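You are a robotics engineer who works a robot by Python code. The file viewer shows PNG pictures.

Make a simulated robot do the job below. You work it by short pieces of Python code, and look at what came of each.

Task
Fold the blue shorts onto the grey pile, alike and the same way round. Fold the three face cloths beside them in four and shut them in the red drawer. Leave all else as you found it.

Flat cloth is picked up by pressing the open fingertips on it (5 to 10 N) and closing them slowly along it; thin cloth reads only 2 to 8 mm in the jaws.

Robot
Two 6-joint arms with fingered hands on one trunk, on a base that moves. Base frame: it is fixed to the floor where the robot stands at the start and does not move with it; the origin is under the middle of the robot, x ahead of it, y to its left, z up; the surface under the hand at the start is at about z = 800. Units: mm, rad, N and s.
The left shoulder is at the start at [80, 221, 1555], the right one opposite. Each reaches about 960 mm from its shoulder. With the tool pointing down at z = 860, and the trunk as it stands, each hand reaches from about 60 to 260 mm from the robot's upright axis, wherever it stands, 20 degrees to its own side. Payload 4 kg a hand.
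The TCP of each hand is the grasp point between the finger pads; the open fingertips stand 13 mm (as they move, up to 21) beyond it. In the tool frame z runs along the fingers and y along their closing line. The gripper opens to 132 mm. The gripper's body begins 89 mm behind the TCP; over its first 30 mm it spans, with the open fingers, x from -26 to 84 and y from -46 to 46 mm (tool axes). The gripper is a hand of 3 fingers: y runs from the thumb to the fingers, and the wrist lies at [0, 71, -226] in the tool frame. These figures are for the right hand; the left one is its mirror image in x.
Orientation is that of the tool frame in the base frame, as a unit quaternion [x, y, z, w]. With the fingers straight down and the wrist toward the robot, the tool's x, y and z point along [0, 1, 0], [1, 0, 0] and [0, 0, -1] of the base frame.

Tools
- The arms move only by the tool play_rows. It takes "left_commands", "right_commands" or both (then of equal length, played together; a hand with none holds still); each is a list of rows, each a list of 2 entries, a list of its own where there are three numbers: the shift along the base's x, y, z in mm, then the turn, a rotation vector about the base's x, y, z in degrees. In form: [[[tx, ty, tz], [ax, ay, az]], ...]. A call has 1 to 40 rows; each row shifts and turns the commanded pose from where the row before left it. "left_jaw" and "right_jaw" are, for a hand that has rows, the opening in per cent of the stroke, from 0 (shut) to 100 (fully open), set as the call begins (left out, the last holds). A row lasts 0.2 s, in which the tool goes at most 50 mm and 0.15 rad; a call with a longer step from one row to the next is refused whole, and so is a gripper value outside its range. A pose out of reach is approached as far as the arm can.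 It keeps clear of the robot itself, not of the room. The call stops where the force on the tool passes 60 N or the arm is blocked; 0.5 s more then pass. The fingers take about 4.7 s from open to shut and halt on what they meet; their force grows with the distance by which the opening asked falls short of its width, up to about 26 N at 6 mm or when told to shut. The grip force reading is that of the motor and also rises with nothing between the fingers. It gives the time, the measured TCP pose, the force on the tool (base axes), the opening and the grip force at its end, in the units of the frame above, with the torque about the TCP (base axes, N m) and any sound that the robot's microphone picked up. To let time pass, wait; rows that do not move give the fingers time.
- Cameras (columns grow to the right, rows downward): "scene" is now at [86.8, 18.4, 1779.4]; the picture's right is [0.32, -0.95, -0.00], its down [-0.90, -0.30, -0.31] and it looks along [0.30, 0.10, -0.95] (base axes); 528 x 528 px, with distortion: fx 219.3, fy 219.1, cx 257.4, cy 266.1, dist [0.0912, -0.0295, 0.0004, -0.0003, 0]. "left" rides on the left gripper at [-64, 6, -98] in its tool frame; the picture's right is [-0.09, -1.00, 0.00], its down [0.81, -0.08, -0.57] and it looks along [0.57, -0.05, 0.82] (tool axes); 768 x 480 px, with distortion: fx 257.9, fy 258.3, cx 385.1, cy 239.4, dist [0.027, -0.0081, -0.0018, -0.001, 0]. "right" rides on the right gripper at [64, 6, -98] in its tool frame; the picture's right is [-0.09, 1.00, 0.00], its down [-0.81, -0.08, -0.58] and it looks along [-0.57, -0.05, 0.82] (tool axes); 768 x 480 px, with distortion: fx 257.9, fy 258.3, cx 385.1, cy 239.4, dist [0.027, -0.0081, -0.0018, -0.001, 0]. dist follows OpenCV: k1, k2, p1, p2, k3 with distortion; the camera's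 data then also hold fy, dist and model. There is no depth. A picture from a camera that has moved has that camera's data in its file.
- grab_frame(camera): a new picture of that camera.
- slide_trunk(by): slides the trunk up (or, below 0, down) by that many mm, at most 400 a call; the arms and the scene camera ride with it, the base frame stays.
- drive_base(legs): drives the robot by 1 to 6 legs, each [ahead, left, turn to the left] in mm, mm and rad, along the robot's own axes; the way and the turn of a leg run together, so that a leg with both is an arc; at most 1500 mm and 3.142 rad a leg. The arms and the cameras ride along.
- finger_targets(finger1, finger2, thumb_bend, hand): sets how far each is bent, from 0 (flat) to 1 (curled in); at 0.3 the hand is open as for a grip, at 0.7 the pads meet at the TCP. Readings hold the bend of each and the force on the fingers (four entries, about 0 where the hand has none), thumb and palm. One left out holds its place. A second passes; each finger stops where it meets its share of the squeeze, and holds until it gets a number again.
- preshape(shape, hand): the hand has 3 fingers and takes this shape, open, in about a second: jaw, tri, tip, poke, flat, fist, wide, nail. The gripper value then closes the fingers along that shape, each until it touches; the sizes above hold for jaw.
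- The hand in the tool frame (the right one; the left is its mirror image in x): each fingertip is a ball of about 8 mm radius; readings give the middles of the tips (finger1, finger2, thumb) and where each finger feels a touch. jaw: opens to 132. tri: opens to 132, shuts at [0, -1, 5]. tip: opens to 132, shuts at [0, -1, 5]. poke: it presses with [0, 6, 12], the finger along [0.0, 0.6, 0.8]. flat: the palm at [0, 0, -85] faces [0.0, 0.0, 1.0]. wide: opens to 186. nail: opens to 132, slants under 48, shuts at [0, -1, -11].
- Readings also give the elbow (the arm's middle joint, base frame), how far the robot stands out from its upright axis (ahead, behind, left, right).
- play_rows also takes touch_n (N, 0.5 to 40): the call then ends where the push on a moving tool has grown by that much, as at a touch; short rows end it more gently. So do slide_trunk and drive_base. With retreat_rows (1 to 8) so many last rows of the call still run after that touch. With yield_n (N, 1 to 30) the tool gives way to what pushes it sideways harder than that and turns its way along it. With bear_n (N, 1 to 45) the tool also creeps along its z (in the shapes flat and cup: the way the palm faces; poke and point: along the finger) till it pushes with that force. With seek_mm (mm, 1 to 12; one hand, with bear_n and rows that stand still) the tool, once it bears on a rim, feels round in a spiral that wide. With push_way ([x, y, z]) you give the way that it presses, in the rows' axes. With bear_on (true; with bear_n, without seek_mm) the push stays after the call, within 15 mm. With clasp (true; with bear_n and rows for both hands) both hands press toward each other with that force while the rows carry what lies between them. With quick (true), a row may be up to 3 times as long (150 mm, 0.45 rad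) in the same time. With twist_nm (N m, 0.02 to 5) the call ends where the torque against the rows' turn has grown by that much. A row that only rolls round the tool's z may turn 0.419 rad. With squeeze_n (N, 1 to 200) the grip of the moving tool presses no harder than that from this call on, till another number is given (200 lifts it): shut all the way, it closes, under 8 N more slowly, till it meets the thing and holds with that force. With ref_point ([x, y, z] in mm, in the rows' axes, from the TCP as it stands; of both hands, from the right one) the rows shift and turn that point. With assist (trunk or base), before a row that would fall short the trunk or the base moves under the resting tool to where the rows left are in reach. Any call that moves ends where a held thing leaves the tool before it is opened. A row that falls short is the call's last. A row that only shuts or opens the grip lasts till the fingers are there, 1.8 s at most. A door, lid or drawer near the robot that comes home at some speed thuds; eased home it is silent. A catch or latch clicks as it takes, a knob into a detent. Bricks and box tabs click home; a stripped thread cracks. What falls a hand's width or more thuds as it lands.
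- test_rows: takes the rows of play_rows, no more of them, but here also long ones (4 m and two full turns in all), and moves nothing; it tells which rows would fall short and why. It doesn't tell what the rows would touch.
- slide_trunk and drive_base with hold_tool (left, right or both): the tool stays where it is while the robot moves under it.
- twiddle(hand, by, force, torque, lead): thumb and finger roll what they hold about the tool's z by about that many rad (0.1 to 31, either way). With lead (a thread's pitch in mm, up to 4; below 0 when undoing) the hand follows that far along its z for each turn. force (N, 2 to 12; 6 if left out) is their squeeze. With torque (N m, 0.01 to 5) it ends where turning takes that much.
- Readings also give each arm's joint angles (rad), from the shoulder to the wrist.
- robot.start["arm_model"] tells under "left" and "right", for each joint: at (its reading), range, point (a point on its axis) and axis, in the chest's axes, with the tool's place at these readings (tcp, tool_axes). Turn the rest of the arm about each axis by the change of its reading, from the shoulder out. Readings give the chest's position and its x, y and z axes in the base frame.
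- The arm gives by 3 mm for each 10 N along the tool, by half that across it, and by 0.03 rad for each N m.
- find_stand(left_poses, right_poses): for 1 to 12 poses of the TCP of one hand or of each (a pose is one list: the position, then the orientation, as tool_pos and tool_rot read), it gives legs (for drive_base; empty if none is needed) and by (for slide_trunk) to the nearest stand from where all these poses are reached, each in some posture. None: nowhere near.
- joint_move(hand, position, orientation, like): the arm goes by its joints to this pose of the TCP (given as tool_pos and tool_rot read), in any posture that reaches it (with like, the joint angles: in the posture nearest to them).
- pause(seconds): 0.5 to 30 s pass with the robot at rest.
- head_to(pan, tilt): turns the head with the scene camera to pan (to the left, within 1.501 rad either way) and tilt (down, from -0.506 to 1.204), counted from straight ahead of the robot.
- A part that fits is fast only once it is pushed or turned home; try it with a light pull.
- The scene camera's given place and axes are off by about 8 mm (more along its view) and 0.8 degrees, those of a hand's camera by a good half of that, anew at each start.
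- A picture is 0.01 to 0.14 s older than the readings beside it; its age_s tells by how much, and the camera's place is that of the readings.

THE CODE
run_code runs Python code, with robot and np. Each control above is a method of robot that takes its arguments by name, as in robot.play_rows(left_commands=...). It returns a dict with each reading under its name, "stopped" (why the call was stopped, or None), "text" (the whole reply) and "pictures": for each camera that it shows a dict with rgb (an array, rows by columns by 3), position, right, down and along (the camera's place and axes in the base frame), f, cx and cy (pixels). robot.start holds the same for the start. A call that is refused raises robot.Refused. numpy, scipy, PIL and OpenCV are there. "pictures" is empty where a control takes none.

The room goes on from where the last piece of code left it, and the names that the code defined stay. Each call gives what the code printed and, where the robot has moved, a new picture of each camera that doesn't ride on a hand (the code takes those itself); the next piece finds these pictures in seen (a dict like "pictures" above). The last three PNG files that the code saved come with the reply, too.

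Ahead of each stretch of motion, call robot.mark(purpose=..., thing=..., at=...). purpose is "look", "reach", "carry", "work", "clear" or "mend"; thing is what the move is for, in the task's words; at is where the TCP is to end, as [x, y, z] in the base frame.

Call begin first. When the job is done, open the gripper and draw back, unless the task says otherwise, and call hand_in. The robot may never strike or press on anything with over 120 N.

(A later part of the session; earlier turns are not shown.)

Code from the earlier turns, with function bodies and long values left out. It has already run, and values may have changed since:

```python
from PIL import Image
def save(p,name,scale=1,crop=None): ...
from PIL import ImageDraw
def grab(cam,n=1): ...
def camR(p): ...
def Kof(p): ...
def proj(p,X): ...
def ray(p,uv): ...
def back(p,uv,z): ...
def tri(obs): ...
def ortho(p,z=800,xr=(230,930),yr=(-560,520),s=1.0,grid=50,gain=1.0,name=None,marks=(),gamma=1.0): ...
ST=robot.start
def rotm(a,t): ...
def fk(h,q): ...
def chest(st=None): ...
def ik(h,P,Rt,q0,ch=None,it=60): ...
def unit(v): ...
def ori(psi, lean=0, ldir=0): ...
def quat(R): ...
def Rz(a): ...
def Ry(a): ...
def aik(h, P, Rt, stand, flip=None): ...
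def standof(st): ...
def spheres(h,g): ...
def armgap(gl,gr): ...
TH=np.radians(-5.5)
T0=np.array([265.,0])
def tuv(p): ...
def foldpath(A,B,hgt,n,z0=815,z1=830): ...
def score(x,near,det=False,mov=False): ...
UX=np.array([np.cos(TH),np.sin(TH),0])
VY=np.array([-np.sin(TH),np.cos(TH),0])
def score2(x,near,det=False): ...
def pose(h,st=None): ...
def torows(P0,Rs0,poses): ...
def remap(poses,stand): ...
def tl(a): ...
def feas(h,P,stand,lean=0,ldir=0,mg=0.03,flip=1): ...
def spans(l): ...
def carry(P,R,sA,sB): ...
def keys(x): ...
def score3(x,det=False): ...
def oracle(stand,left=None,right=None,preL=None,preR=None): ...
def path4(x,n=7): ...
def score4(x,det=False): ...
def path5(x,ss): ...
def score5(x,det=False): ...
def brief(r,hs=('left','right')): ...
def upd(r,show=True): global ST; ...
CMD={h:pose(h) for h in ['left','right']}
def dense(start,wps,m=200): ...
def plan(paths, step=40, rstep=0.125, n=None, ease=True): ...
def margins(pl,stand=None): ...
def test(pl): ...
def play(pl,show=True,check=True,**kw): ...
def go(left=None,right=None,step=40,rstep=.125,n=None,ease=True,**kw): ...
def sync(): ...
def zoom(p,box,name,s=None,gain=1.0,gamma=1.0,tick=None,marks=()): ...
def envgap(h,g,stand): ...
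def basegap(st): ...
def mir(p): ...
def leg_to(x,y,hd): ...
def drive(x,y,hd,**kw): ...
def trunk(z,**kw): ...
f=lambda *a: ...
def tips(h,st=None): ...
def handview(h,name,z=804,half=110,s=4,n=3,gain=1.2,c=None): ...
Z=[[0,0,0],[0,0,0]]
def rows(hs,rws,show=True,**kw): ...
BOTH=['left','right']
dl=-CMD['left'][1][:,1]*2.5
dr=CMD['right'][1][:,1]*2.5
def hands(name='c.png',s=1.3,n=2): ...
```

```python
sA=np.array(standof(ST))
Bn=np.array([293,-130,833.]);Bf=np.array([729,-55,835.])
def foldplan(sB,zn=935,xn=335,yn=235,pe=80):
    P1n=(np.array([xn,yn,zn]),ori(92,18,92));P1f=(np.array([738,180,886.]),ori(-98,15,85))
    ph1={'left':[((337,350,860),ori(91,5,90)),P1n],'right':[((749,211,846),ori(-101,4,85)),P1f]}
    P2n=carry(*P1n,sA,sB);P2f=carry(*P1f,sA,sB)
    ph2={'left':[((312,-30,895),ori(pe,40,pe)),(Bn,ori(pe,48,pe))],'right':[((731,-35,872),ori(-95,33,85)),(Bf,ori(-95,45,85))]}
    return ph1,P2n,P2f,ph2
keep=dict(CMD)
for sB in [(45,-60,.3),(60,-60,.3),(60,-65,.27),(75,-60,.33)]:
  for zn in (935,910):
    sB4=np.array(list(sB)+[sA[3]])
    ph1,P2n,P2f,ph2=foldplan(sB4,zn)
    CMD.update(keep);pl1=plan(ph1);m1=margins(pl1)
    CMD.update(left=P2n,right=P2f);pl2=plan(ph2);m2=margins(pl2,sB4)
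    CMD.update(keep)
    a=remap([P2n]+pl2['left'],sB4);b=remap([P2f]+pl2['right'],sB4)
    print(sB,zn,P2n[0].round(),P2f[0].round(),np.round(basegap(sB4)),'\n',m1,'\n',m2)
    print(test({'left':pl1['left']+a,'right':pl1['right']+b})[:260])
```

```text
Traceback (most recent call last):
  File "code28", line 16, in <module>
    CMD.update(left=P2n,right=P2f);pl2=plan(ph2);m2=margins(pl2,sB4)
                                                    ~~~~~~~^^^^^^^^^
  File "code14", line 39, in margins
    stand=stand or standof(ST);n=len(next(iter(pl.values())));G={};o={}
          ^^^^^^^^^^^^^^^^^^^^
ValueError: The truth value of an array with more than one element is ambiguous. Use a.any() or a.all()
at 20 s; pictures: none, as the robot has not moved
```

```python
CMD.update(keep)
for sB in [(45,-60,.3),(60,-60,.3),(60,-65,.27),(75,-60,.33)]:
  for zn in (935,910):
    sB4=tuple(list(sB)+[sA[3]])
    ph1,P2n,P2f,ph2=foldplan(sB4,zn)
    CMD.update(keep);pl1=plan(ph1);m1=margins(pl1)
    CMD.update(left=P2n,right=P2f);pl2=plan(ph2);m2=margins(pl2,sB4)
    CMD.update(keep)
    a=remap([P2n]+pl2['left'],sB4);b=remap([P2f]+pl2['right'],sB4)
    print(sB,zn,P2n[0].round(),P2f[0].round(),np.round(basegap(np.array(sB4))),'\n',m1,'\n',m2)
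    print(test({'left':pl1['left']+a,'right':pl1['right']+b})[:260])
```

```text
(45, -60, 0.3) 935 [335.  87. 935.] [730. -11. 886.] [ 64. 218. 118.] 
 {'left': {'jm': 0.1, 'tab': 107, 'wall': 552, 'dq': 0.14}, 'right': {'jm': 0.21, 'tab': 103, 'wall': 140, 'dq': 0.15}, 'gap': 153, 'n': 7} 
 {'left': {'jm': 0.16, 'tab': 68, 'wall': 151, 'dq': 0.15}, 'right': {'jm': -0.06, 'tab': 75, 'wall': 129, 'dq': 0.29}, 'gap': 28, 'n': 9}
right hand would fall short: row 17 (row 17: the arm is stretched; short by 5.0 mm and 0.017 rad; the last pose is in reach with the trunk moved by -100.0 mm; with assist the robot looks for a place from which the rows are in reach)
(45, -60, 0.3) 910 [335.  87. 910.] [730. -11. 886.] [ 64. 218. 118.] 
 {'left': {'jm': 0.1, 'tab': 107, 'wall': 552, 'dq': 0.15}, 'right': {'jm': 0.21, 'tab': 102, 'wall': 139, 'dq': 0.14}, 'gap': 160, 'n': 7} 
 {'left': {'jm': 0.21, 'tab': 68, 'wall': 151, 'dq': 0.15}, 'right': {'jm': -0.06, 'tab': 75, 'wall': 129, 'dq': 0.29}, 'gap': 27, 'n': 9}
right hand would fall short: row 17 (row 17: the arm is stretched; short by 5.0 mm and 0.017 rad; the last pose is in reach with the trunk moved by -100.0 mm; with assist the robot looks for a place from which the rows are in reach)
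(60, -60, 0.3) 935 [350.  87. 935.] [745. -11. 886.] [ 65. 209. 115.] 
 {'left': {'jm': 0.1, 'tab': 107, 'wall': 552, 'dq': 0.14}, 'right': {'jm': 0.21, 'tab': 103, 'wall': 140, 'dq': 0.15}, 'gap': 153, 'n': 7} 
 {'left': {'jm': 0.16, 'tab': 68, 'wall': 151, 'dq': 0.16}, 'right': {'jm': 0.04, 'tab': 75, 'wall': 129, 'dq': 0.16}, 'gap': 19, 'n': 9}
every row is in reach
(60, -60, 0.3) 910 [350.  87. 910.] [745. -11. 886.] [ 65. 209. 115.] 
 {'left': {'jm': 0.1, 'tab': 107, 'wall': 552, 'dq': 0.15}, 'right': {'jm': 0.21, 'tab': 102, 'wall': 139, 'dq': 0.14}, 'gap': 160, 'n': 7} 
 {'left': {'jm': 0.2, 'tab': 68, 'wall': 151, 'dq': 0.16}, 'right': {'jm': 0.04, 'tab': 75, 'wall': 129, 'dq': 0.16}, 'gap': 18, 'n': 9}
every row is in reach
(60, -65, 0.27) 935 [354.  73. 935.] [746. -37. 886.] [ 63. 212. 106.] 
 {'left': {'jm': 0.1, 'tab': 107, 'wall': 552, 'dq': 0.14}, 'right': {'jm': 0.21, 'tab': 103, 'wall': 140, 'dq': 0.15}, 'gap': 153, 'n': 7} 
 {'left': {'jm': 0.16, 'tab': 68, 'wall': 151, 'dq': 0.16}, 'right': {'jm': 0.0, 'tab': 75, 'wall': 121, 'dq': 0.23}, 'gap': 26, 'n': 9}
every row is in reach
(60, -65, 0.27) 910 [354.  73. 910.] [746. -37. 886.] [ 63. 212. 106.] 
 {'left': {'jm': 0.1, 'tab': 107, 'wall': 552, 'dq': 0.15}, 'right': {'jm': 0.21, 'tab': 102, 'wall': 139, 'dq': 0.14}, 'gap': 160, 'n': 7} 
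 {'left': {'jm': 0.2, 'tab': 68, 'wall': 151, 'dq': 0.16}, 'right': {'jm': 0.0, 'tab': 75, 'wall': 121, 'dq': 0.23}, 'gap': 25, 'n': 9}
every row is in reach
(75, -60, 0.33) 935 [361.  95. 935.] [758.   9. 886.] [ 63. 201. 116.] 
 {'left': {'jm': 0.1, 'tab': 107, 'wall': 552, 'dq': 0.14}, 'right': {'jm': 0.21, 'tab': 103, 'wall': 140, 'dq': 0.15}, 'gap': 153, 'n': 7} 
 {'left': {'jm': 0.16, 'tab': 68, 'wall': 151, 'dq': 0.17}, 'right': {'jm': 0.19, 'tab': 75, 'wall': 119, 'dq': 0.13}, 'gap': 11, 'n': 9}
every row is in reach
(75, -60, 0.33) 910 [361.  95. 910.] [758.   9. 886.] [ 63. 201. 116.] 
 {'left': {'jm': 0.1, 'tab': 107, 'wall': 552, 'dq': 0.15}, 'right': {'jm': 0.21, 'tab': 102, 'wall': 139, 'dq': 0.14}, 'gap': 160, 'n': 7} 
 {'left': {'jm': 0.2, 'tab': 68, 'wall': 151, 'dq': 0.17}, 'right': {'jm': 0.19, 'tab': 75, 'wall': 119, 'dq': 0.12}, 'gap': 10, 'n': 9}
every row is in reach
at 20 s; pictures: scene
```

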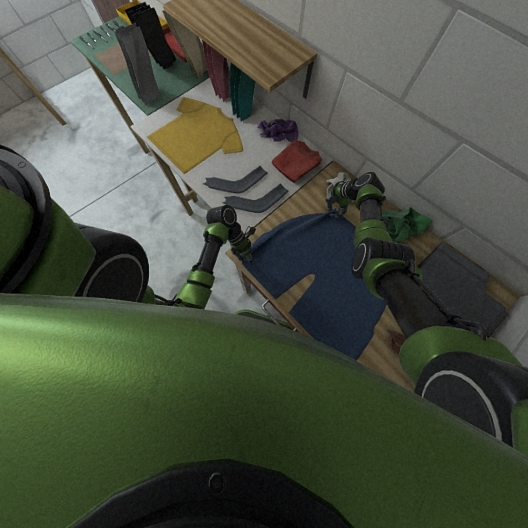

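```python
robot.mark(purpose='work',thing='fold blue shorts lengthwise',at=Bf.tolist())
go(left=[((335,352,862),ori(91,5,90)),((322,240,945),ori(92,18,92))],right=[((748,212,848),ori(-101,4,85)),((731,178,888),ori(-98,15,85))],step=30)
L4,R4=hands()
```

```text
{'left': {'jm': 0.09, 'tab': 103, 'wall': 566, 'dq': 0.11}, 'right': {'jm': 0.19, 'tab': 101, 'wall': 139, 'dq': 0.13}, 'gap': 158, 'n': 9}
t 22.5 stopped: None | stand [63.5, 58.4, 0.409, 1445.2]
  left [321.7, 240.4, 943.0] F [-2.0, -4.3, -0.1] gap 2.5 grip 26.4 ff [0.0, 0.1, 0.1, 0.0, 0.0, 0.1] q [-0.604, -0.23, 0.0, 2.232, 0.396, -1.885, 1.944]
  right [729.7, 177.1, 884.2] F [-2.1, -1.4, -1.4] gap 1.9 grip 26.0 ff [0.1, 0.0, 0.0, 0.0, 0.1, 0.0] q [0.086, 0.384, 0.0, 1.22, 0.902, -1.229, 1.888]
  > left joints allow a turn about the tool's z of: [0.175, -1.047]
  > right joints allow a turn about the tool's z of: [0.873, -5.061]
at 23 s; pictures: scene, c.png
```

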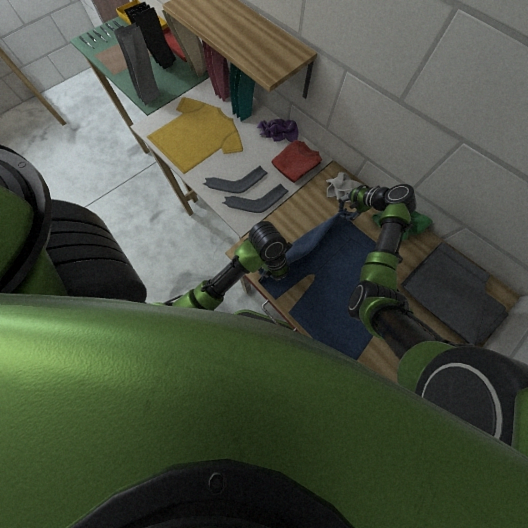

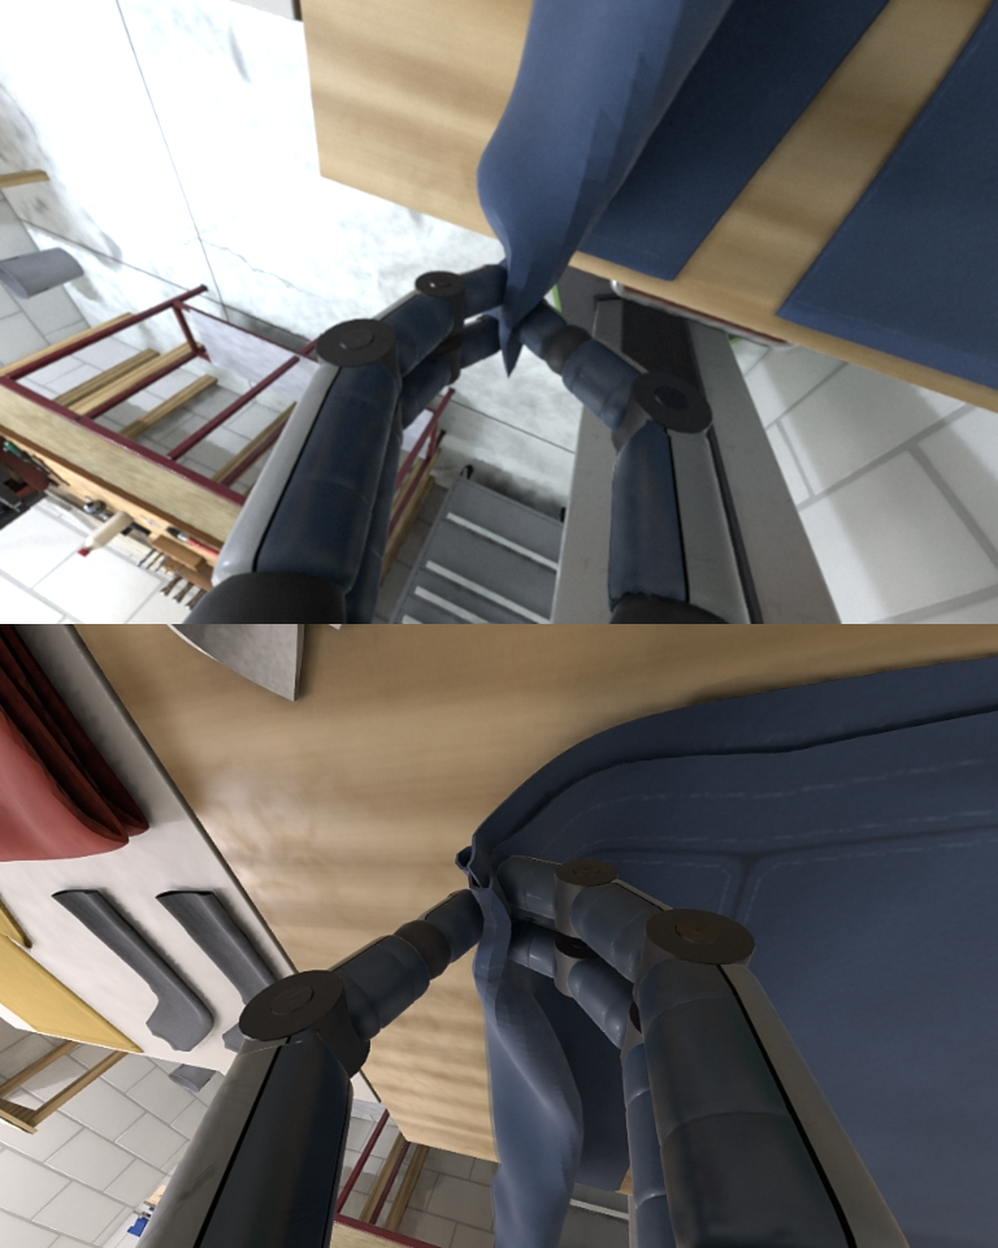

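```python
drive(64,-62,0.31)
print(CMD['left'][0],CMD['right'][0])
go(left=[((312,-30,897),ori(82,40,82)),(Bn+[0,6,12],ori(82,50,82))],right=[((731,-35,872),ori(-95,33,85)),(Bf+[0,3,8],ori(-95,47,85))],step=30)
L4,R4=hands()
S3=grab('scene',8);ortho(S3,806,xr=(200,850),yr=(-350,450),s=1.3,gain=1.7,name='a.png')
```

```text
leg [-3.89800e+01 -1.13384e+02 -9.90000e-02]
t 25.1 stopped: None | stand [66.9, -64.9, 0.305, 1445.2]
  left [341.0, 91.8, 943.1] F [-2.3, -4.5, 0.5] gap 2.5 grip 25.9 ff [0.0, 0.0, 0.0, 0.1, 0.0, 0.0] q [-0.609, -0.23, 0.0, 2.232, 0.391, -1.881, 1.948]
  right [741.7, -10.4, 884.3] F [-2.7, -1.4, -1.8] gap 1.9 grip 26.4 ff [0.0, 0.0, 0.0, 0.0, 0.1, 0.0] q [0.087, 0.384, 0.0, 1.22, 0.902, -1.229, 1.887]
[65.8, -62.8, 0.305] [720.0, 290.0, 320.0, 330.0]
[341.   91.8 943.1] [741.7 -10.4 884.3]
{'left': {'jm': 0.14, 'tab': 77, 'wall': 150, 'dq': 0.13}, 'right': {'jm': 0.11, 'tab': 80, 'wall': 127, 'dq': 0.12}, 'gap': 13, 'n': 11}
t 28.0 stopped: None | stand [67.7, -63.4, 0.307, 1445.2]
  left [293.3, -121.5, 845.1] F [0.9, -4.5, 1.1] gap 2.7 grip 26.1 ff [0.0, 0.1, 0.0, 0.0, 0.0, 0.0] q [-1.438, 0.232, 0.0, 1.321, -0.101, -1.695, 2.55]
  right [729.6, -50.3, 843.2] F [-3.3, -1.4, -1.3] gap 2.2 grip 26.0 ff [0.1, 0.0, 0.0, 0.0, 0.0, 0.1] q [0.34, 0.494, 0.0, 0.616, 1.55, -1.494, 1.112]
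  > left joints allow a turn about the tool's z of: [0.873, -0.524]
  > right joints allow a turn about the tool's z of: [0.524, -0.175]
at 28 s; pictures: scene, c.png, a.png
```

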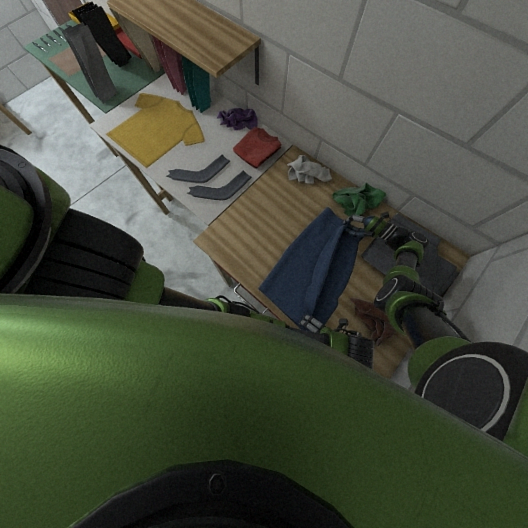

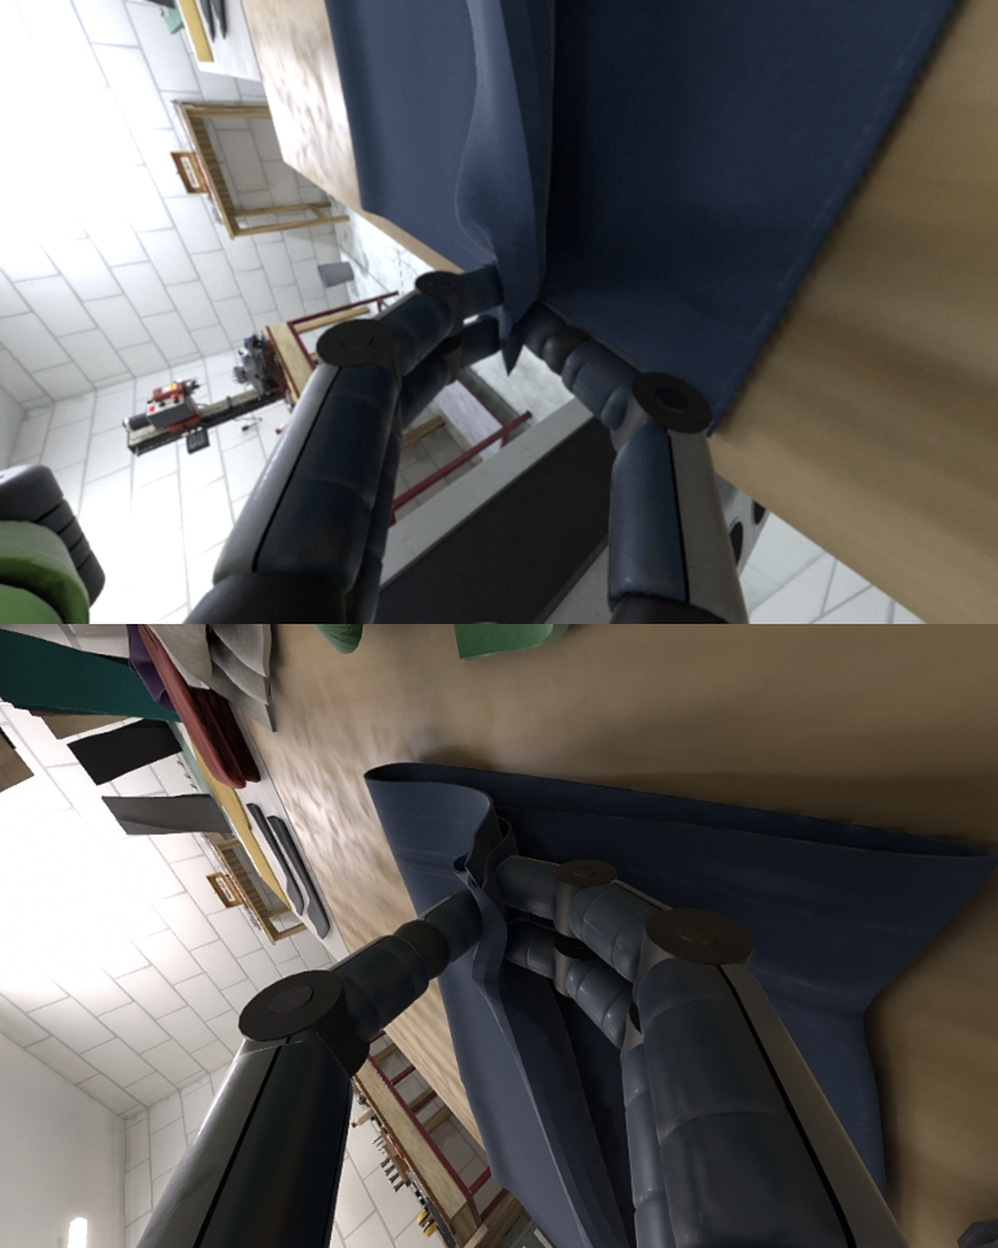

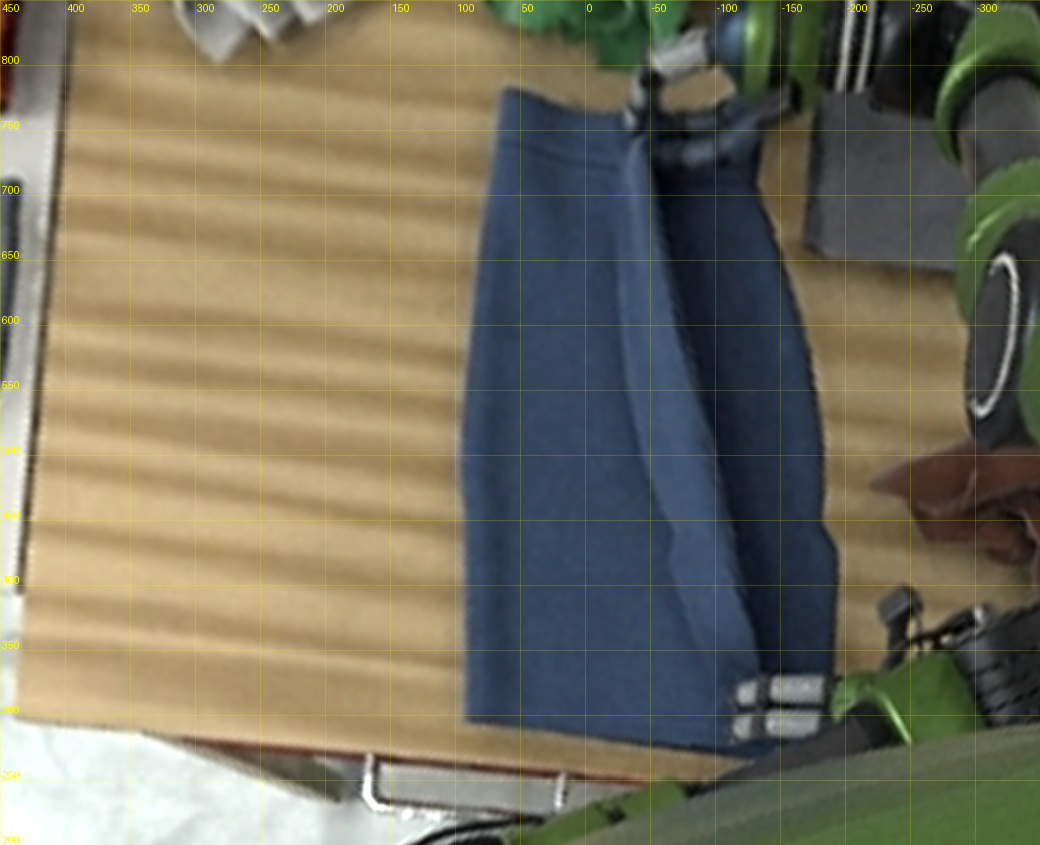

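```python
RL,RR=CMD['left'][1],CMD['right'][1]
go(left=[((289,-137,838),RL)],right=[((729,-56,839),RR)],n=2,show=False)
robot.mark(purpose='clear',thing='blue shorts',at=[715,-115,880])
pl={'left':[(np.array(p,float),RL) for p in [(289,-138,839),(289,-140,841),(289,-144,843),(289,-150,845),(288,-160,847),(288,-172,850),(288,-184,856),(288,-192,864)]],
    'right':[(np.array(p,float),RR) for p in [(729,-57,840),(729,-59,842),(728,-63,844),(727,-69,846),(725,-79,849),(723,-91,853),(720,-103,860),(718,-111,868)]]}
print(margins(pl));play(pl,left_jaw=30,right_jaw=30)
L4,R4=hands()
S3=grab('scene',8);ortho(S3,806,xr=(200,850),yr=(-350,450),s=1.3,gain=1.7,name='a.png')
```

```text
{'left': {'jm': 0.33, 'tab': 70, 'wall': 136, 'dq': 0.03}, 'right': {'jm': 0.09, 'tab': 76, 'wall': 129, 'dq': 0.03}, 'gap': 67, 'n': 2}
{'left': {'jm': 0.34, 'tab': 71, 'wall': 81, 'dq': 0.04}, 'right': {'jm': 0.09, 'tab': 77, 'wall': 117, 'dq': 0.07}, 'gap': 22, 'n': 8}
t 31.1 stopped: None | stand [67.2, -64.1, 0.307, 1445.2]
  left [288.1, -190.9, 863.4] F [-1.5, -5.2, 1.0] gap 40.9 grip 0.1 ff [0.0, 0.1, 0.1, 0.1, 0.0, 0.2] q [-1.503, 0.412, 0.0, 1.114, -0.091, -1.672, 2.616]
  right [717.8, -108.8, 867.5] F [-2.1, -1.0, -1.5] gap 40.9 grip 0.1 ff [0.0, 0.1, 0.1, 0.0, 0.1, 0.1] q [0.457, 0.403, 0.0, 0.848, 1.501, -1.609, 1.246]
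  > left joints allow a turn about the tool's z of: [1.222, -0.349]
  > right joints allow a turn about the tool's z of: [0.175, -3.316]
at 31 s; pictures: scene, c.png, a.png
```

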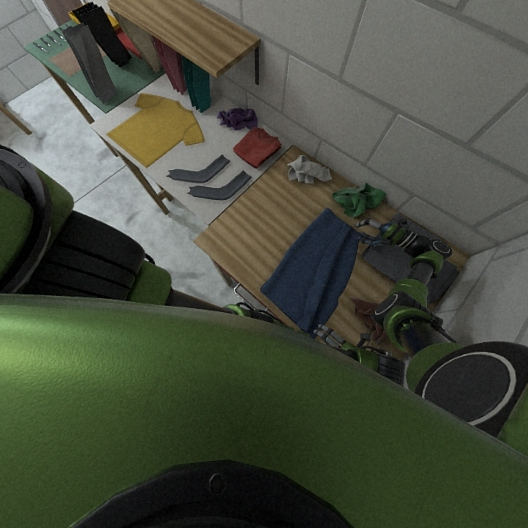

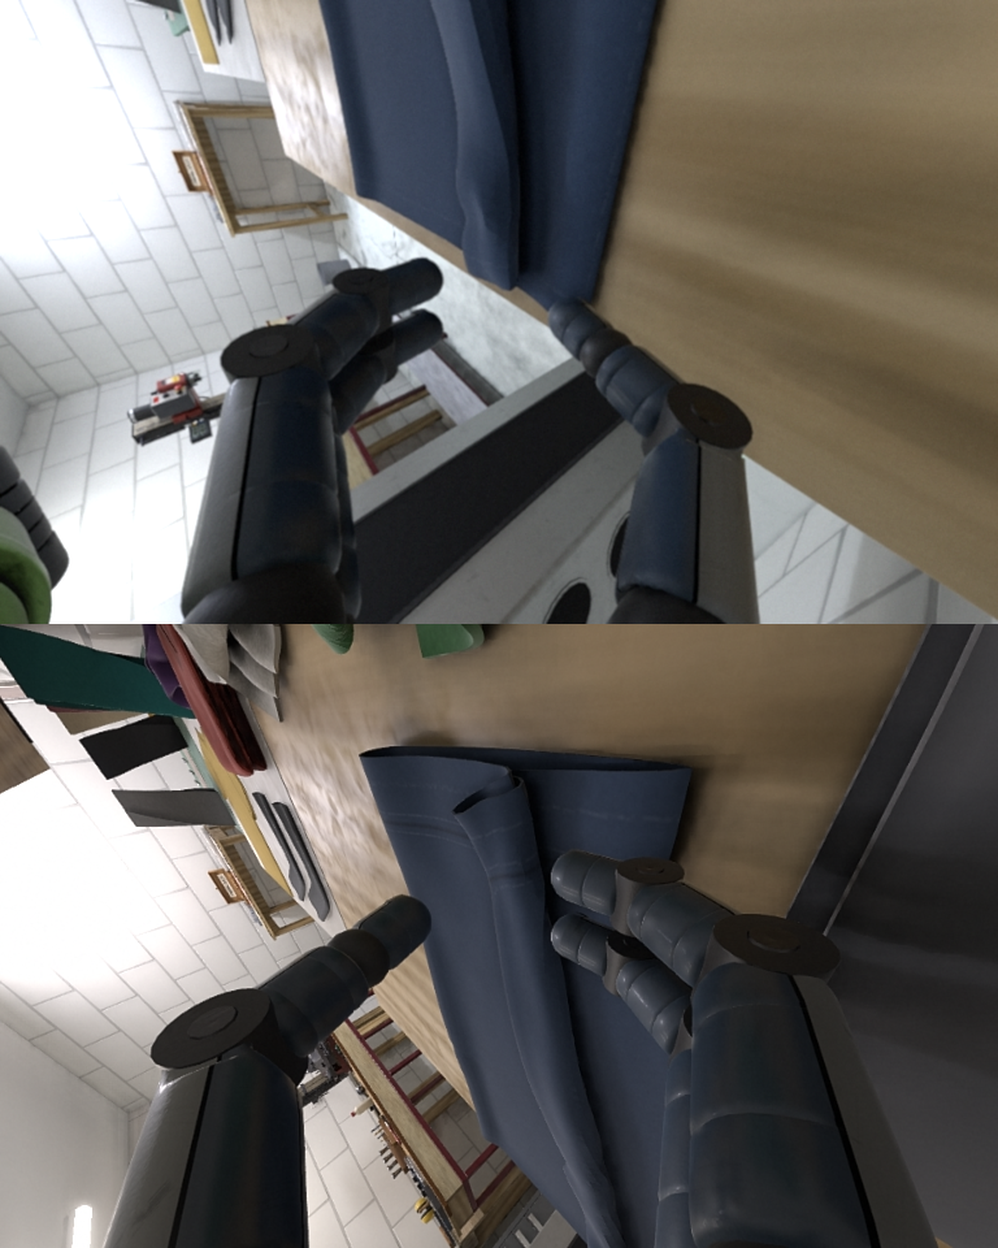

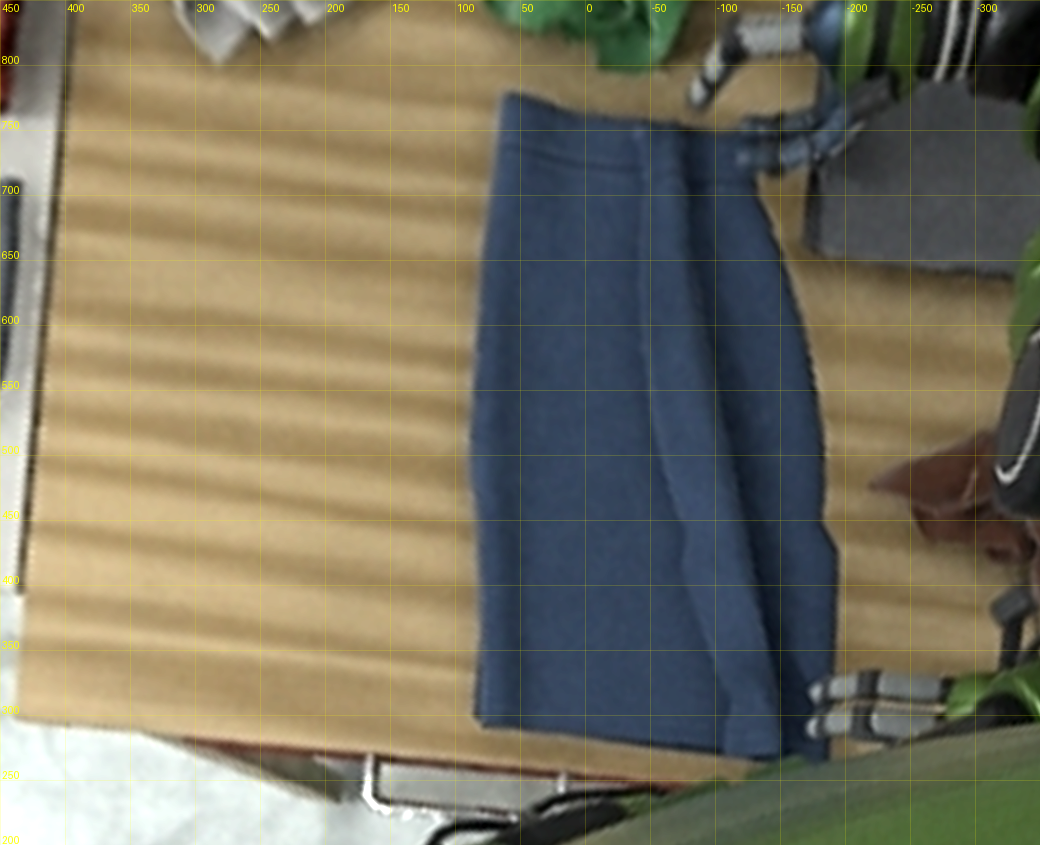

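```python
RL=ori(88,22,-92);RR=ori(-100,22,-100)
def at_tip(tip,R,loc): return (np.array(tip,float)-R@np.array(loc,float),R)
tl_=[0,47.5,4.4];tr_=[0,-48.5,4]
La=[at_tip((345,-110,885),ori(86,14,86),tl_),at_tip((378,-48,850),ori(88,16,-92),tl_),at_tip((380,-55,819),RL,tl_)]
Ra=[at_tip((680,-45,885),ori(-97,14,83),tr_),at_tip((630,-5,850),ori(-100,16,-100),tr_),at_tip((626,-12,819),RR,tr_)]
Lb=[at_tip((374,-130,819),RL,tl_),at_tip((368,-200,819),RL,tl_)]
Rb=[at_tip((619,-90,819),RR,tr_),at_tip((612,-168,819),RR,tr_)]
keep=dict(CMD);p1=plan({'left':La,'right':Ra});print(margins(p1));CMD.update(left=La[-1],right=Ra[-1]);p2=plan({'left':Lb,'right':Rb},step=16);print(margins(p2));CMD.update(keep)
print(test({h:p1[h]+p2[h] for h in BOTH}))
```

```text
{'left': {'jm': 0.34, 'tab': 103, 'wall': 93, 'dq': 0.14}, 'right': {'jm': 0.42, 'tab': 108, 'wall': 121, 'dq': 0.14}, 'gap': -75, 'n': 13}
{'left': {'jm': 0.75, 'tab': 107, 'wall': 183, 'dq': 0.04}, 'right': {'jm': 0.42, 'tab': 108, 'wall': 128, 'dq': 0.03}, 'gap': 12, 'n': 12}
left hand would fall short: row 2, 3 (row 2: the arm would meet the other arm; short by 8.0 mm and 0.07 rad; another posture of the arm reaches the last pose; with assist the robot looks for a place from which the rows are in reach)
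right hand would fall short: row 2, 3 (row 2: the arm would meet the other arm; short by 3.0 mm and 0.035 rad; no clear posture reaches the last pose from here; it does with the base -71.0 mm ahead and 71.0 to the left; it does with the tool turned by [-0.297, 0.401, -0.14] rad about the base axes; with assist the robot looks for a place from which the rows are in reach)
at 31 s; pictures: scene
```

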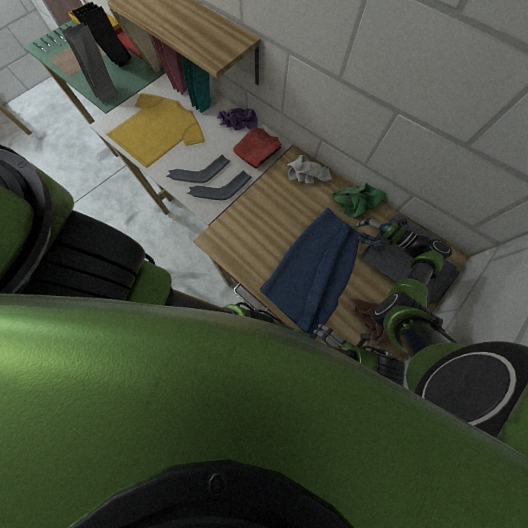

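```python
cl,cr=CMD['left'],CMD['right']
La=[((296,-130,872),ori(84,42,84)),((318,-60,880),ori(86,14,86)),at_tip((376,-40,852),ori(88,16,-92),tl_),at_tip((380,-55,819),RL,tl_)]
Ra=[((730,-85,884),ori(-95,42,85)),((735,-55,890),ori(-97,22,83)),at_tip((650,-5,858),ori(-100,10,-100),tr_),at_tip((626,-12,819),RR,tr_)]
keep=dict(CMD);p1=plan({'left':La,'right':Ra});print(margins(p1));CMD.update(left=La[-1],right=Ra[-1]);p2=plan({'left':Lb,'right':Rb},step=16);print(margins(p2));CMD.update(keep)
t=test({h:p1[h]+p2[h] for h in BOTH});print(t)
if 'every row' in t:
    robot.mark(purpose='mend',thing='blue shorts, turned-back side strip',at=La[-1][0].tolist())
    play(p1,left_jaw=60,right_jaw=60)
    print(tips('left').round(),tips('right').round())
    L4,R4=hands()
```

```text
{'left': {'jm': 0.29, 'tab': 102, 'wall': 108, 'dq': 0.2}, 'right': {'jm': 0.38, 'tab': 108, 'wall': 123, 'dq': 0.13}, 'gap': -4, 'n': 14}
{'left': {'jm': 0.75, 'tab': 107, 'wall': 183, 'dq': 0.04}, 'right': {'jm': 0.42, 'tab': 108, 'wall': 128, 'dq': 0.03}, 'gap': 12, 'n': 12}
every row is in reach
t 34.5 stopped: None | stand [66.8, -61.8, 0.307, 1445.2]
  left [378.5, -95.3, 840.5] F [-3.4, -2.5, 0.8] gap 78.8 grip 0.0 ff [0.0, 0.0, 0.0, 0.0, 0.1, 0.0] q [-0.677, -0.127, 0.0, 1.679, 1.061, -1.271, 1.714]
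  right [617.9, -52.7, 841.2] F [-1.7, -1.8, -0.7] gap 78.8 grip 0.1 ff [0.0, 0.0, 0.1, 0.0, 0.0, 0.0] q [-0.169, 0.222, 0.0, 1.431, 0.244, -1.459, 2.224]
  > left joints allow a turn about the tool's z of: [1.222, -0.873]
  > right joints allow a turn about the tool's z of: [0.698, -1.047]
[[ 393.  -54.  818.]
 [ 368.  -53.  819.]
 [ 377. -140.  854.]] [[621. -99. 854.]
 [598. -96. 854.]
 [626. -10. 819.]]
at 34 s; pictures: scene, c.png
```

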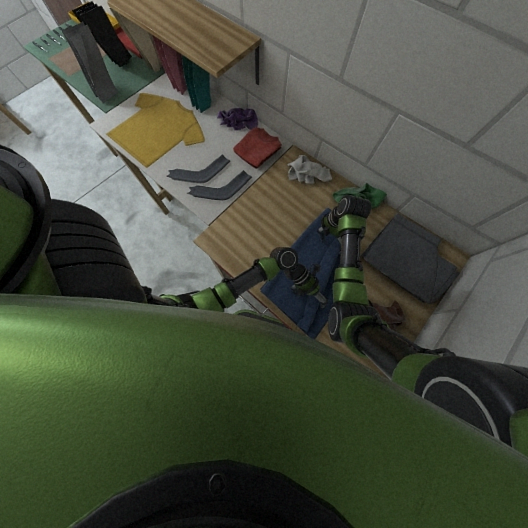

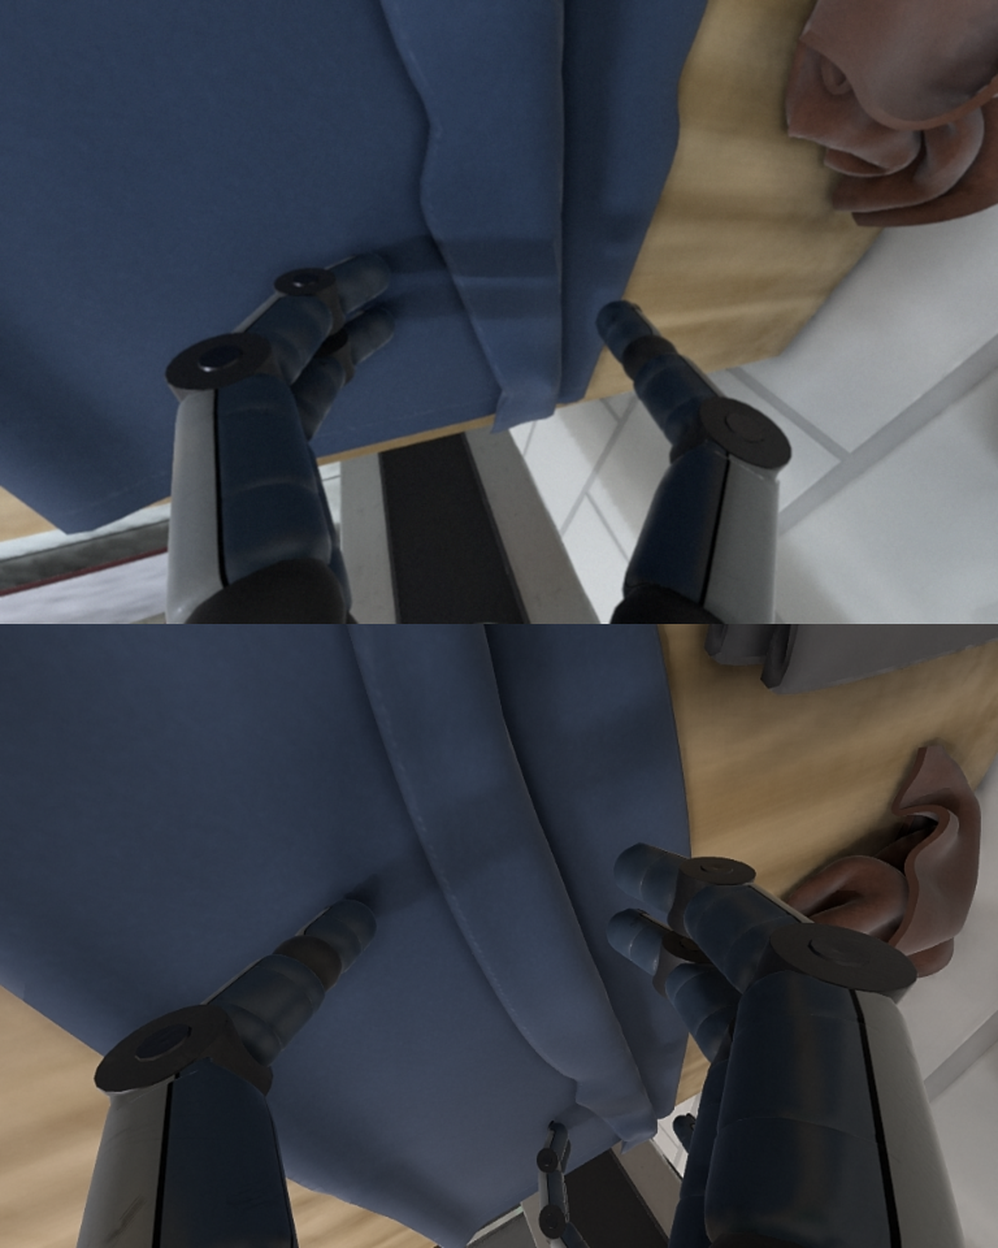

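```python
Lb=[at_tip((378,-78,817.5),RL,tl_),at_tip((374,-135,818),RL,tl_),at_tip((369,-195,820),RL,tl_)]
Rb=[at_tip((624,-35,817.5),RR,tr_),at_tip((619,-95,818),RR,tr_),at_tip((613,-160,820),RR,tr_)]
robot.mark(purpose='mend',thing='blue shorts, turned-back side strip',at=Lb[-1][0].tolist())
go(left=Lb,right=Rb,step=14)
L4,R4=hands()
```

```text
{'left': {'jm': 0.75, 'tab': 106, 'wall': 188, 'dq': 0.03}, 'right': {'jm': 0.42, 'tab': 107, 'wall': 131, 'dq': 0.03}, 'gap': 12, 'n': 13}
t 37.7 stopped: None | stand [66.8, -62.6, 0.307, 1445.2]
  left [367.6, -234.9, 841.1] F [-3.6, -2.2, 0.7] gap 78.8 grip 0.0 ff [0.0, 0.1, 0.0, 0.0, 0.1, 0.1] q [-1.023, 0.038, 0.0, 1.503, 0.991, -0.967, 1.899]
  right [605.8, -200.5, 842.2] F [-1.4, -1.1, -0.5] gap 79.2 grip 0.0 ff [0.0, 0.0, 0.0, 0.1, 0.0, 0.0] q [0.147, 0.059, 0.0, 1.639, 0.295, -1.585, 1.932]
  > left joints allow a turn about the tool's z of: [1.047, -0.698]
  > right joints allow a turn about the tool's z of: [0.873, -0.698]
at 38 s; pictures: scene, c.png
```

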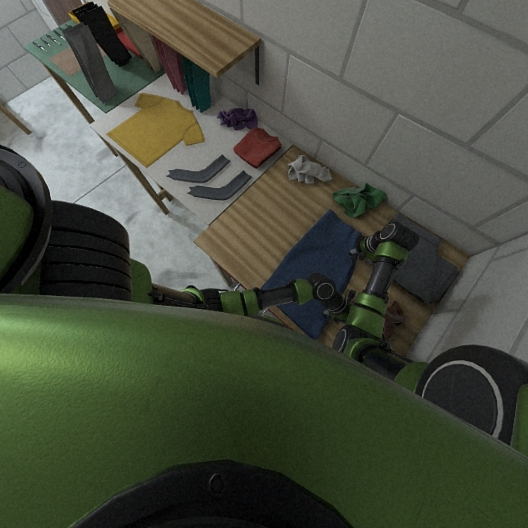

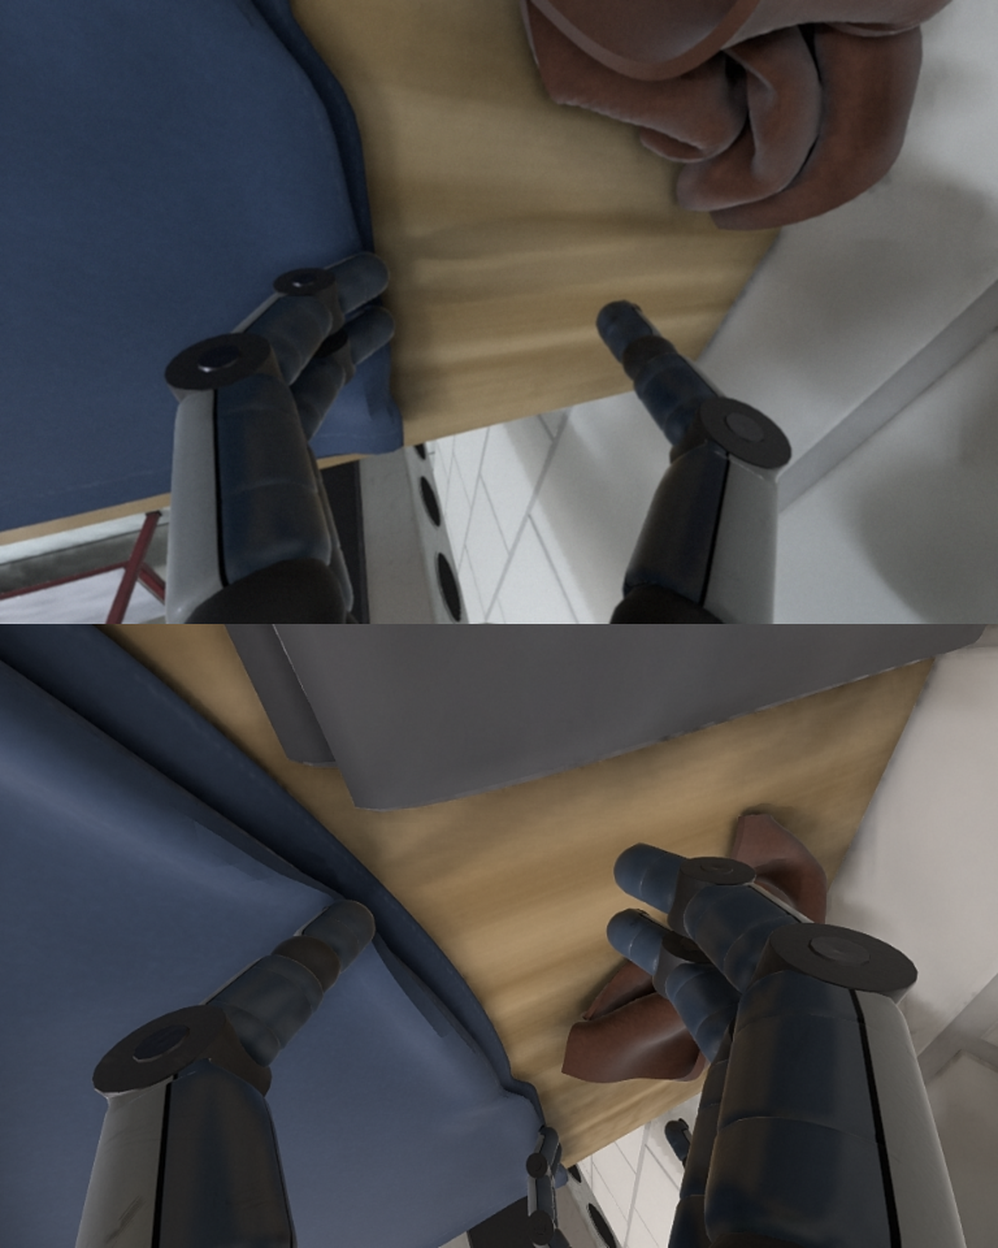

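```python
def W(u,v,z): return np.r_[T0+u*UX[:2]+v*VY[:2],z]
THd=np.degrees(TH)
GL,GR=np.array([501,63,819.]),np.array([483,-140,819.])
vL=-157;vR=vL-204
def shortsplan(GL,GR):
    def both(u,dv,z,t):
        return (W(u,vL+dv,z),ori(THd,t,THd)),(W(u,vR+dv,z),ori(THd,t,THd))
    u0,v0=tuv(GL);d0=v0-vL
    A=[both(u0+10,d0,880,14),both(u0+45,d0-10,1030,38),both(u0+150,d0-110,1115,50),both(560,15,1120,55),both(655,0,1090,55)]
    B=[both(662,0,1058,55),both(610,0,998,55),both(530,0,918,55),both(475,0,868,56),both(440,0,850,57)]
    return A,B
keep=dict(CMD)
for sC in [(130,-50,-.25,1575),(140,-50,-.22,1570),(150,-45,-.2,1575),(150,-45,-.3,1580)]:
    CMD.update(left=(GL,ori(THd)),right=(GR,ori(THd)))
    A,B=shortsplan(GL,GR)
    pl=plan({'left':[a[0] for a in A+B],'right':[a[1] for a in A+B]})
    print(sC,np.round(basegap(np.array(sC))),[round(aik(h,*CMD[h],sC,1)[0][0],2) for h in BOTH],margins(pl,sC))
    print('   ',[[float(round(aik(h,*a[i],sC,1)[0][0],2)) for a in A+B] for i,h in enumerate(BOTH)])
CMD.update(keep)
```

```text
(130, -50, -0.25, 1575) [121. 199.  62.] [np.float64(0.1), np.float64(0.22)] {'left': {'jm': 0.1, 'tab': 70, 'wall': 3, 'dq': 0.24}, 'right': {'jm': 0.13, 'tab': 70, 'wall': 3, 'dq': 0.24}, 'gap': 19, 'n': 29}
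    [[0.13, 0.19, 0.13, 0.37, 0.42, 0.22, 0.29, 0.31, 0.25, 0.27], [0.17, 0.14, 0.15, 0.38, 0.49, 0.28, 0.4, 0.5, 0.5, 0.56]]
(140, -50, -0.22, 1570) [125. 193.  61.] [np.float64(0.09), np.float64(0.18)] {'left': {'jm': 0.09, 'tab': 70, 'wall': 3, 'dq': 0.24}, 'right': {'jm': 0.12, 'tab': 70, 'wall': 3, 'dq': 0.22}, 'gap': 19, 'n': 29}
    [[0.12, 0.18, 0.11, 0.35, 0.45, 0.25, 0.33, 0.35, 0.29, 0.31], [0.15, 0.13, 0.14, 0.35, 0.6, 0.45, 0.57, 0.65, 0.64, 0.7]]
(150, -45, -0.2, 1575) [133. 184.  66.] [np.float64(0.11), np.float64(0.18)] {'left': {'jm': 0.11, 'tab': 70, 'wall': 3, 'dq': 0.24}, 'right': {'jm': 0.13, 'tab': 70, 'wall': 3, 'dq': 0.21}, 'gap': 19, 'n': 29}
    [[0.14, 0.2, 0.13, 0.36, 0.43, 0.23, 0.3, 0.31, 0.24, 0.26], [0.17, 0.15, 0.15, 0.35, 0.58, 0.54, 0.64, 0.71, 0.68, 0.72]]
(150, -45, -0.3, 1580) [124. 197.  60.] [np.float64(0.12), np.float64(0.23)] {'left': {'jm': 0.12, 'tab': 70, 'wall': 3, 'dq': 0.21}, 'right': {'jm': 0.15, 'tab': 70, 'wall': 3, 'dq': 0.24}, 'gap': 19, 'n': 29}
    [[0.17, 0.24, 0.15, 0.34, 0.59, 0.41, 0.46, 0.44, 0.35, 0.36], [0.18, 0.16, 0.17, 0.39, 0.53, 0.32, 0.43, 0.52, 0.51, 0.56]]
at 38 s; pictures: none, as the robot has not moved
```

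```python
robot.mark(purpose='reach',thing='blue shorts, cross-fold line',at=GL.tolist())
trunk(1570)
sC=(140,-45,-.22,1570);sN=standof(ST)
hl=carry(GL+[-15,10,75],ori(THd,12,THd),sC,sN);hr=carry(GR+[-15,-5,75],ori(THd,12,THd),sC,sN)
print(hl[0],hr[0])
pl=plan({'left':[((380,-10,945),ori(70,12,0)),hl],'right':[((560,-120,945),ori(-45,18,-20)),hr]});print(margins(pl),test(pl))
```

```text
t 39.9 stopped: None | stand [67.2, -62.7, 0.307, 1569.9]
  left [367.6, -235.5, 965.8] F [-3.7, -2.8, 0.2] gap 78.8 grip 0.0 ff [0.0, 0.0, 0.1, 0.0, 0.0, 0.1] q [-1.025, 0.04, 0.0, 1.501, 0.991, -0.965, 1.897]
  right [605.7, -201.8, 965.9] F [-1.8, -1.7, -1.0] gap 78.5 grip 0.1 ff [0.0, 0.0, 0.0, 0.0, 0.0, 0.0] q [0.148, 0.058, 0.0, 1.637, 0.291, -1.585, 1.93]
[306.90741325 213.30789125 893.9       ] [400.99115459  15.8332103  893.9       ]
{'left': {'jm': 0.06, 'tab': 168, 'wall': 202, 'dq': 0.14}, 'right': {'jm': 0.08, 'tab': 168, 'wall': 130, 'dq': 0.1}, 'gap': 18, 'n': 20} every row is in reach
at 40 s; pictures: scene
```

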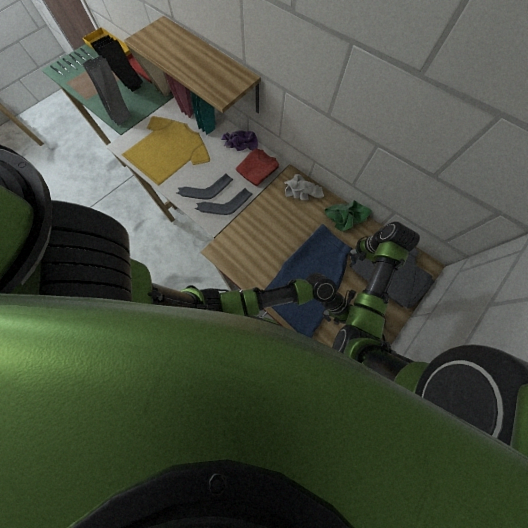

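```python
play(pl,left_jaw=62,right_jaw=62)
S4a=grab('scene',8)
drive(138,-45,-.21)
S4=grab('scene',8);L5=grab('left',3);R5=grab('right',3)
ortho(S4a,808,xr=(200,960),yr=(-540,250),s=1.3,gain=1.7,name='a.png')
ortho(S4,808,xr=(200,960),yr=(-540,250),s=1.3,gain=1.7,name='b.png')
a=ortho(L5,810,xr=(240,800),yr=(-50,200),s=2,gain=1.4);b=ortho(R5,810,xr=(240,800),yr=(-300,-50),s=2,gain=1.1)
def gridsave(im,xr,yr,s,name,grid=50,marks=()):
    I=Image.fromarray(im);D=ImageDraw.Draw(I,'RGBA')
    for x in range(int(np.ceil(xr[0]/grid)*grid),int(xr[1])+1,grid):
        v=(xr[1]-x)*s; D.line([(0,v),(I.width,v)],fill=(255,255,0,45)); D.text((2,v-11),str(x),fill=(255,255,0,255))
    for y in range(int(np.ceil(yr[0]/grid)*grid),int(yr[1])+1,grid):
        u=(yr[1]-y)*s; D.line([(u,0),(u,I.height)],fill=(255,255,0,45)); D.text((u+2,2),str(y),fill=(255,255,0,255))
    for m in marks:
        u=(yr[1]-m[1])*s;v=(xr[1]-m[0])*s; D.ellipse([u-3,v-3,u+3,v+3],outline=(255,0,0,255))
    I.save(name)
gridsave(np.hstack([a,b]),(240,800),(-300,200),2,'c.png',marks=[GL,GR])
```

```text
t 44.6 stopped: None | stand [65.6, -61.4, 0.307, 1570.0]
  left [305.7, 214.1, 894.3] F [-0.1, -1.1, 0.7] gap 81.5 grip 0.0 ff [0.1, 0.0, 0.0, 0.1, 0.0, 0.1] q [-0.112, -0.314, 0.0, 1.785, 0.119, -1.944, 0.248]
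  right [400.2, 16.7, 895.0] F [0.2, -0.5, 0.5] gap 81.1 grip 0.0 ff [0.0, 0.1, 0.0, 0.0, 0.0, 0.0] q [-0.602, -0.084, 0.0, 1.583, 0.232, -1.927, 0.517]
  > left joints allow a turn about the tool's z of: [3.142, -2.443]
  > right joints allow a turn about the tool's z of: [2.269, -3.491]
leg [73.782 14.136 -0.517]
t 46.6 stopped: None | stand [135.6, -44.3, -0.202, 1570.0]
  left [480.2, 77.1, 894.3] F [-0.6, -0.8, 0.0] gap 81.5 grip 0.0 ff [0.0, 0.0, 0.0, 0.1, 0.0, 0.0] q [-0.115, -0.314, 0.0, 1.785, 0.119, -1.946, 0.253]
  right [465.5, -141.1, 895.6] F [0.0, -0.3, 0.2] gap 81.1 grip 0.2 ff [0.0, 0.1, 0.1, 0.1, 0.0, 0.0] q [-0.604, -0.084, 0.0, 1.585, 0.23, -1.929, 0.517]
[132.5, -45.2, -0.202] [430.0, 290.0, 300.0, 320.0]
at 47 s; pictures: scene, a.png, b.png, c.png
```

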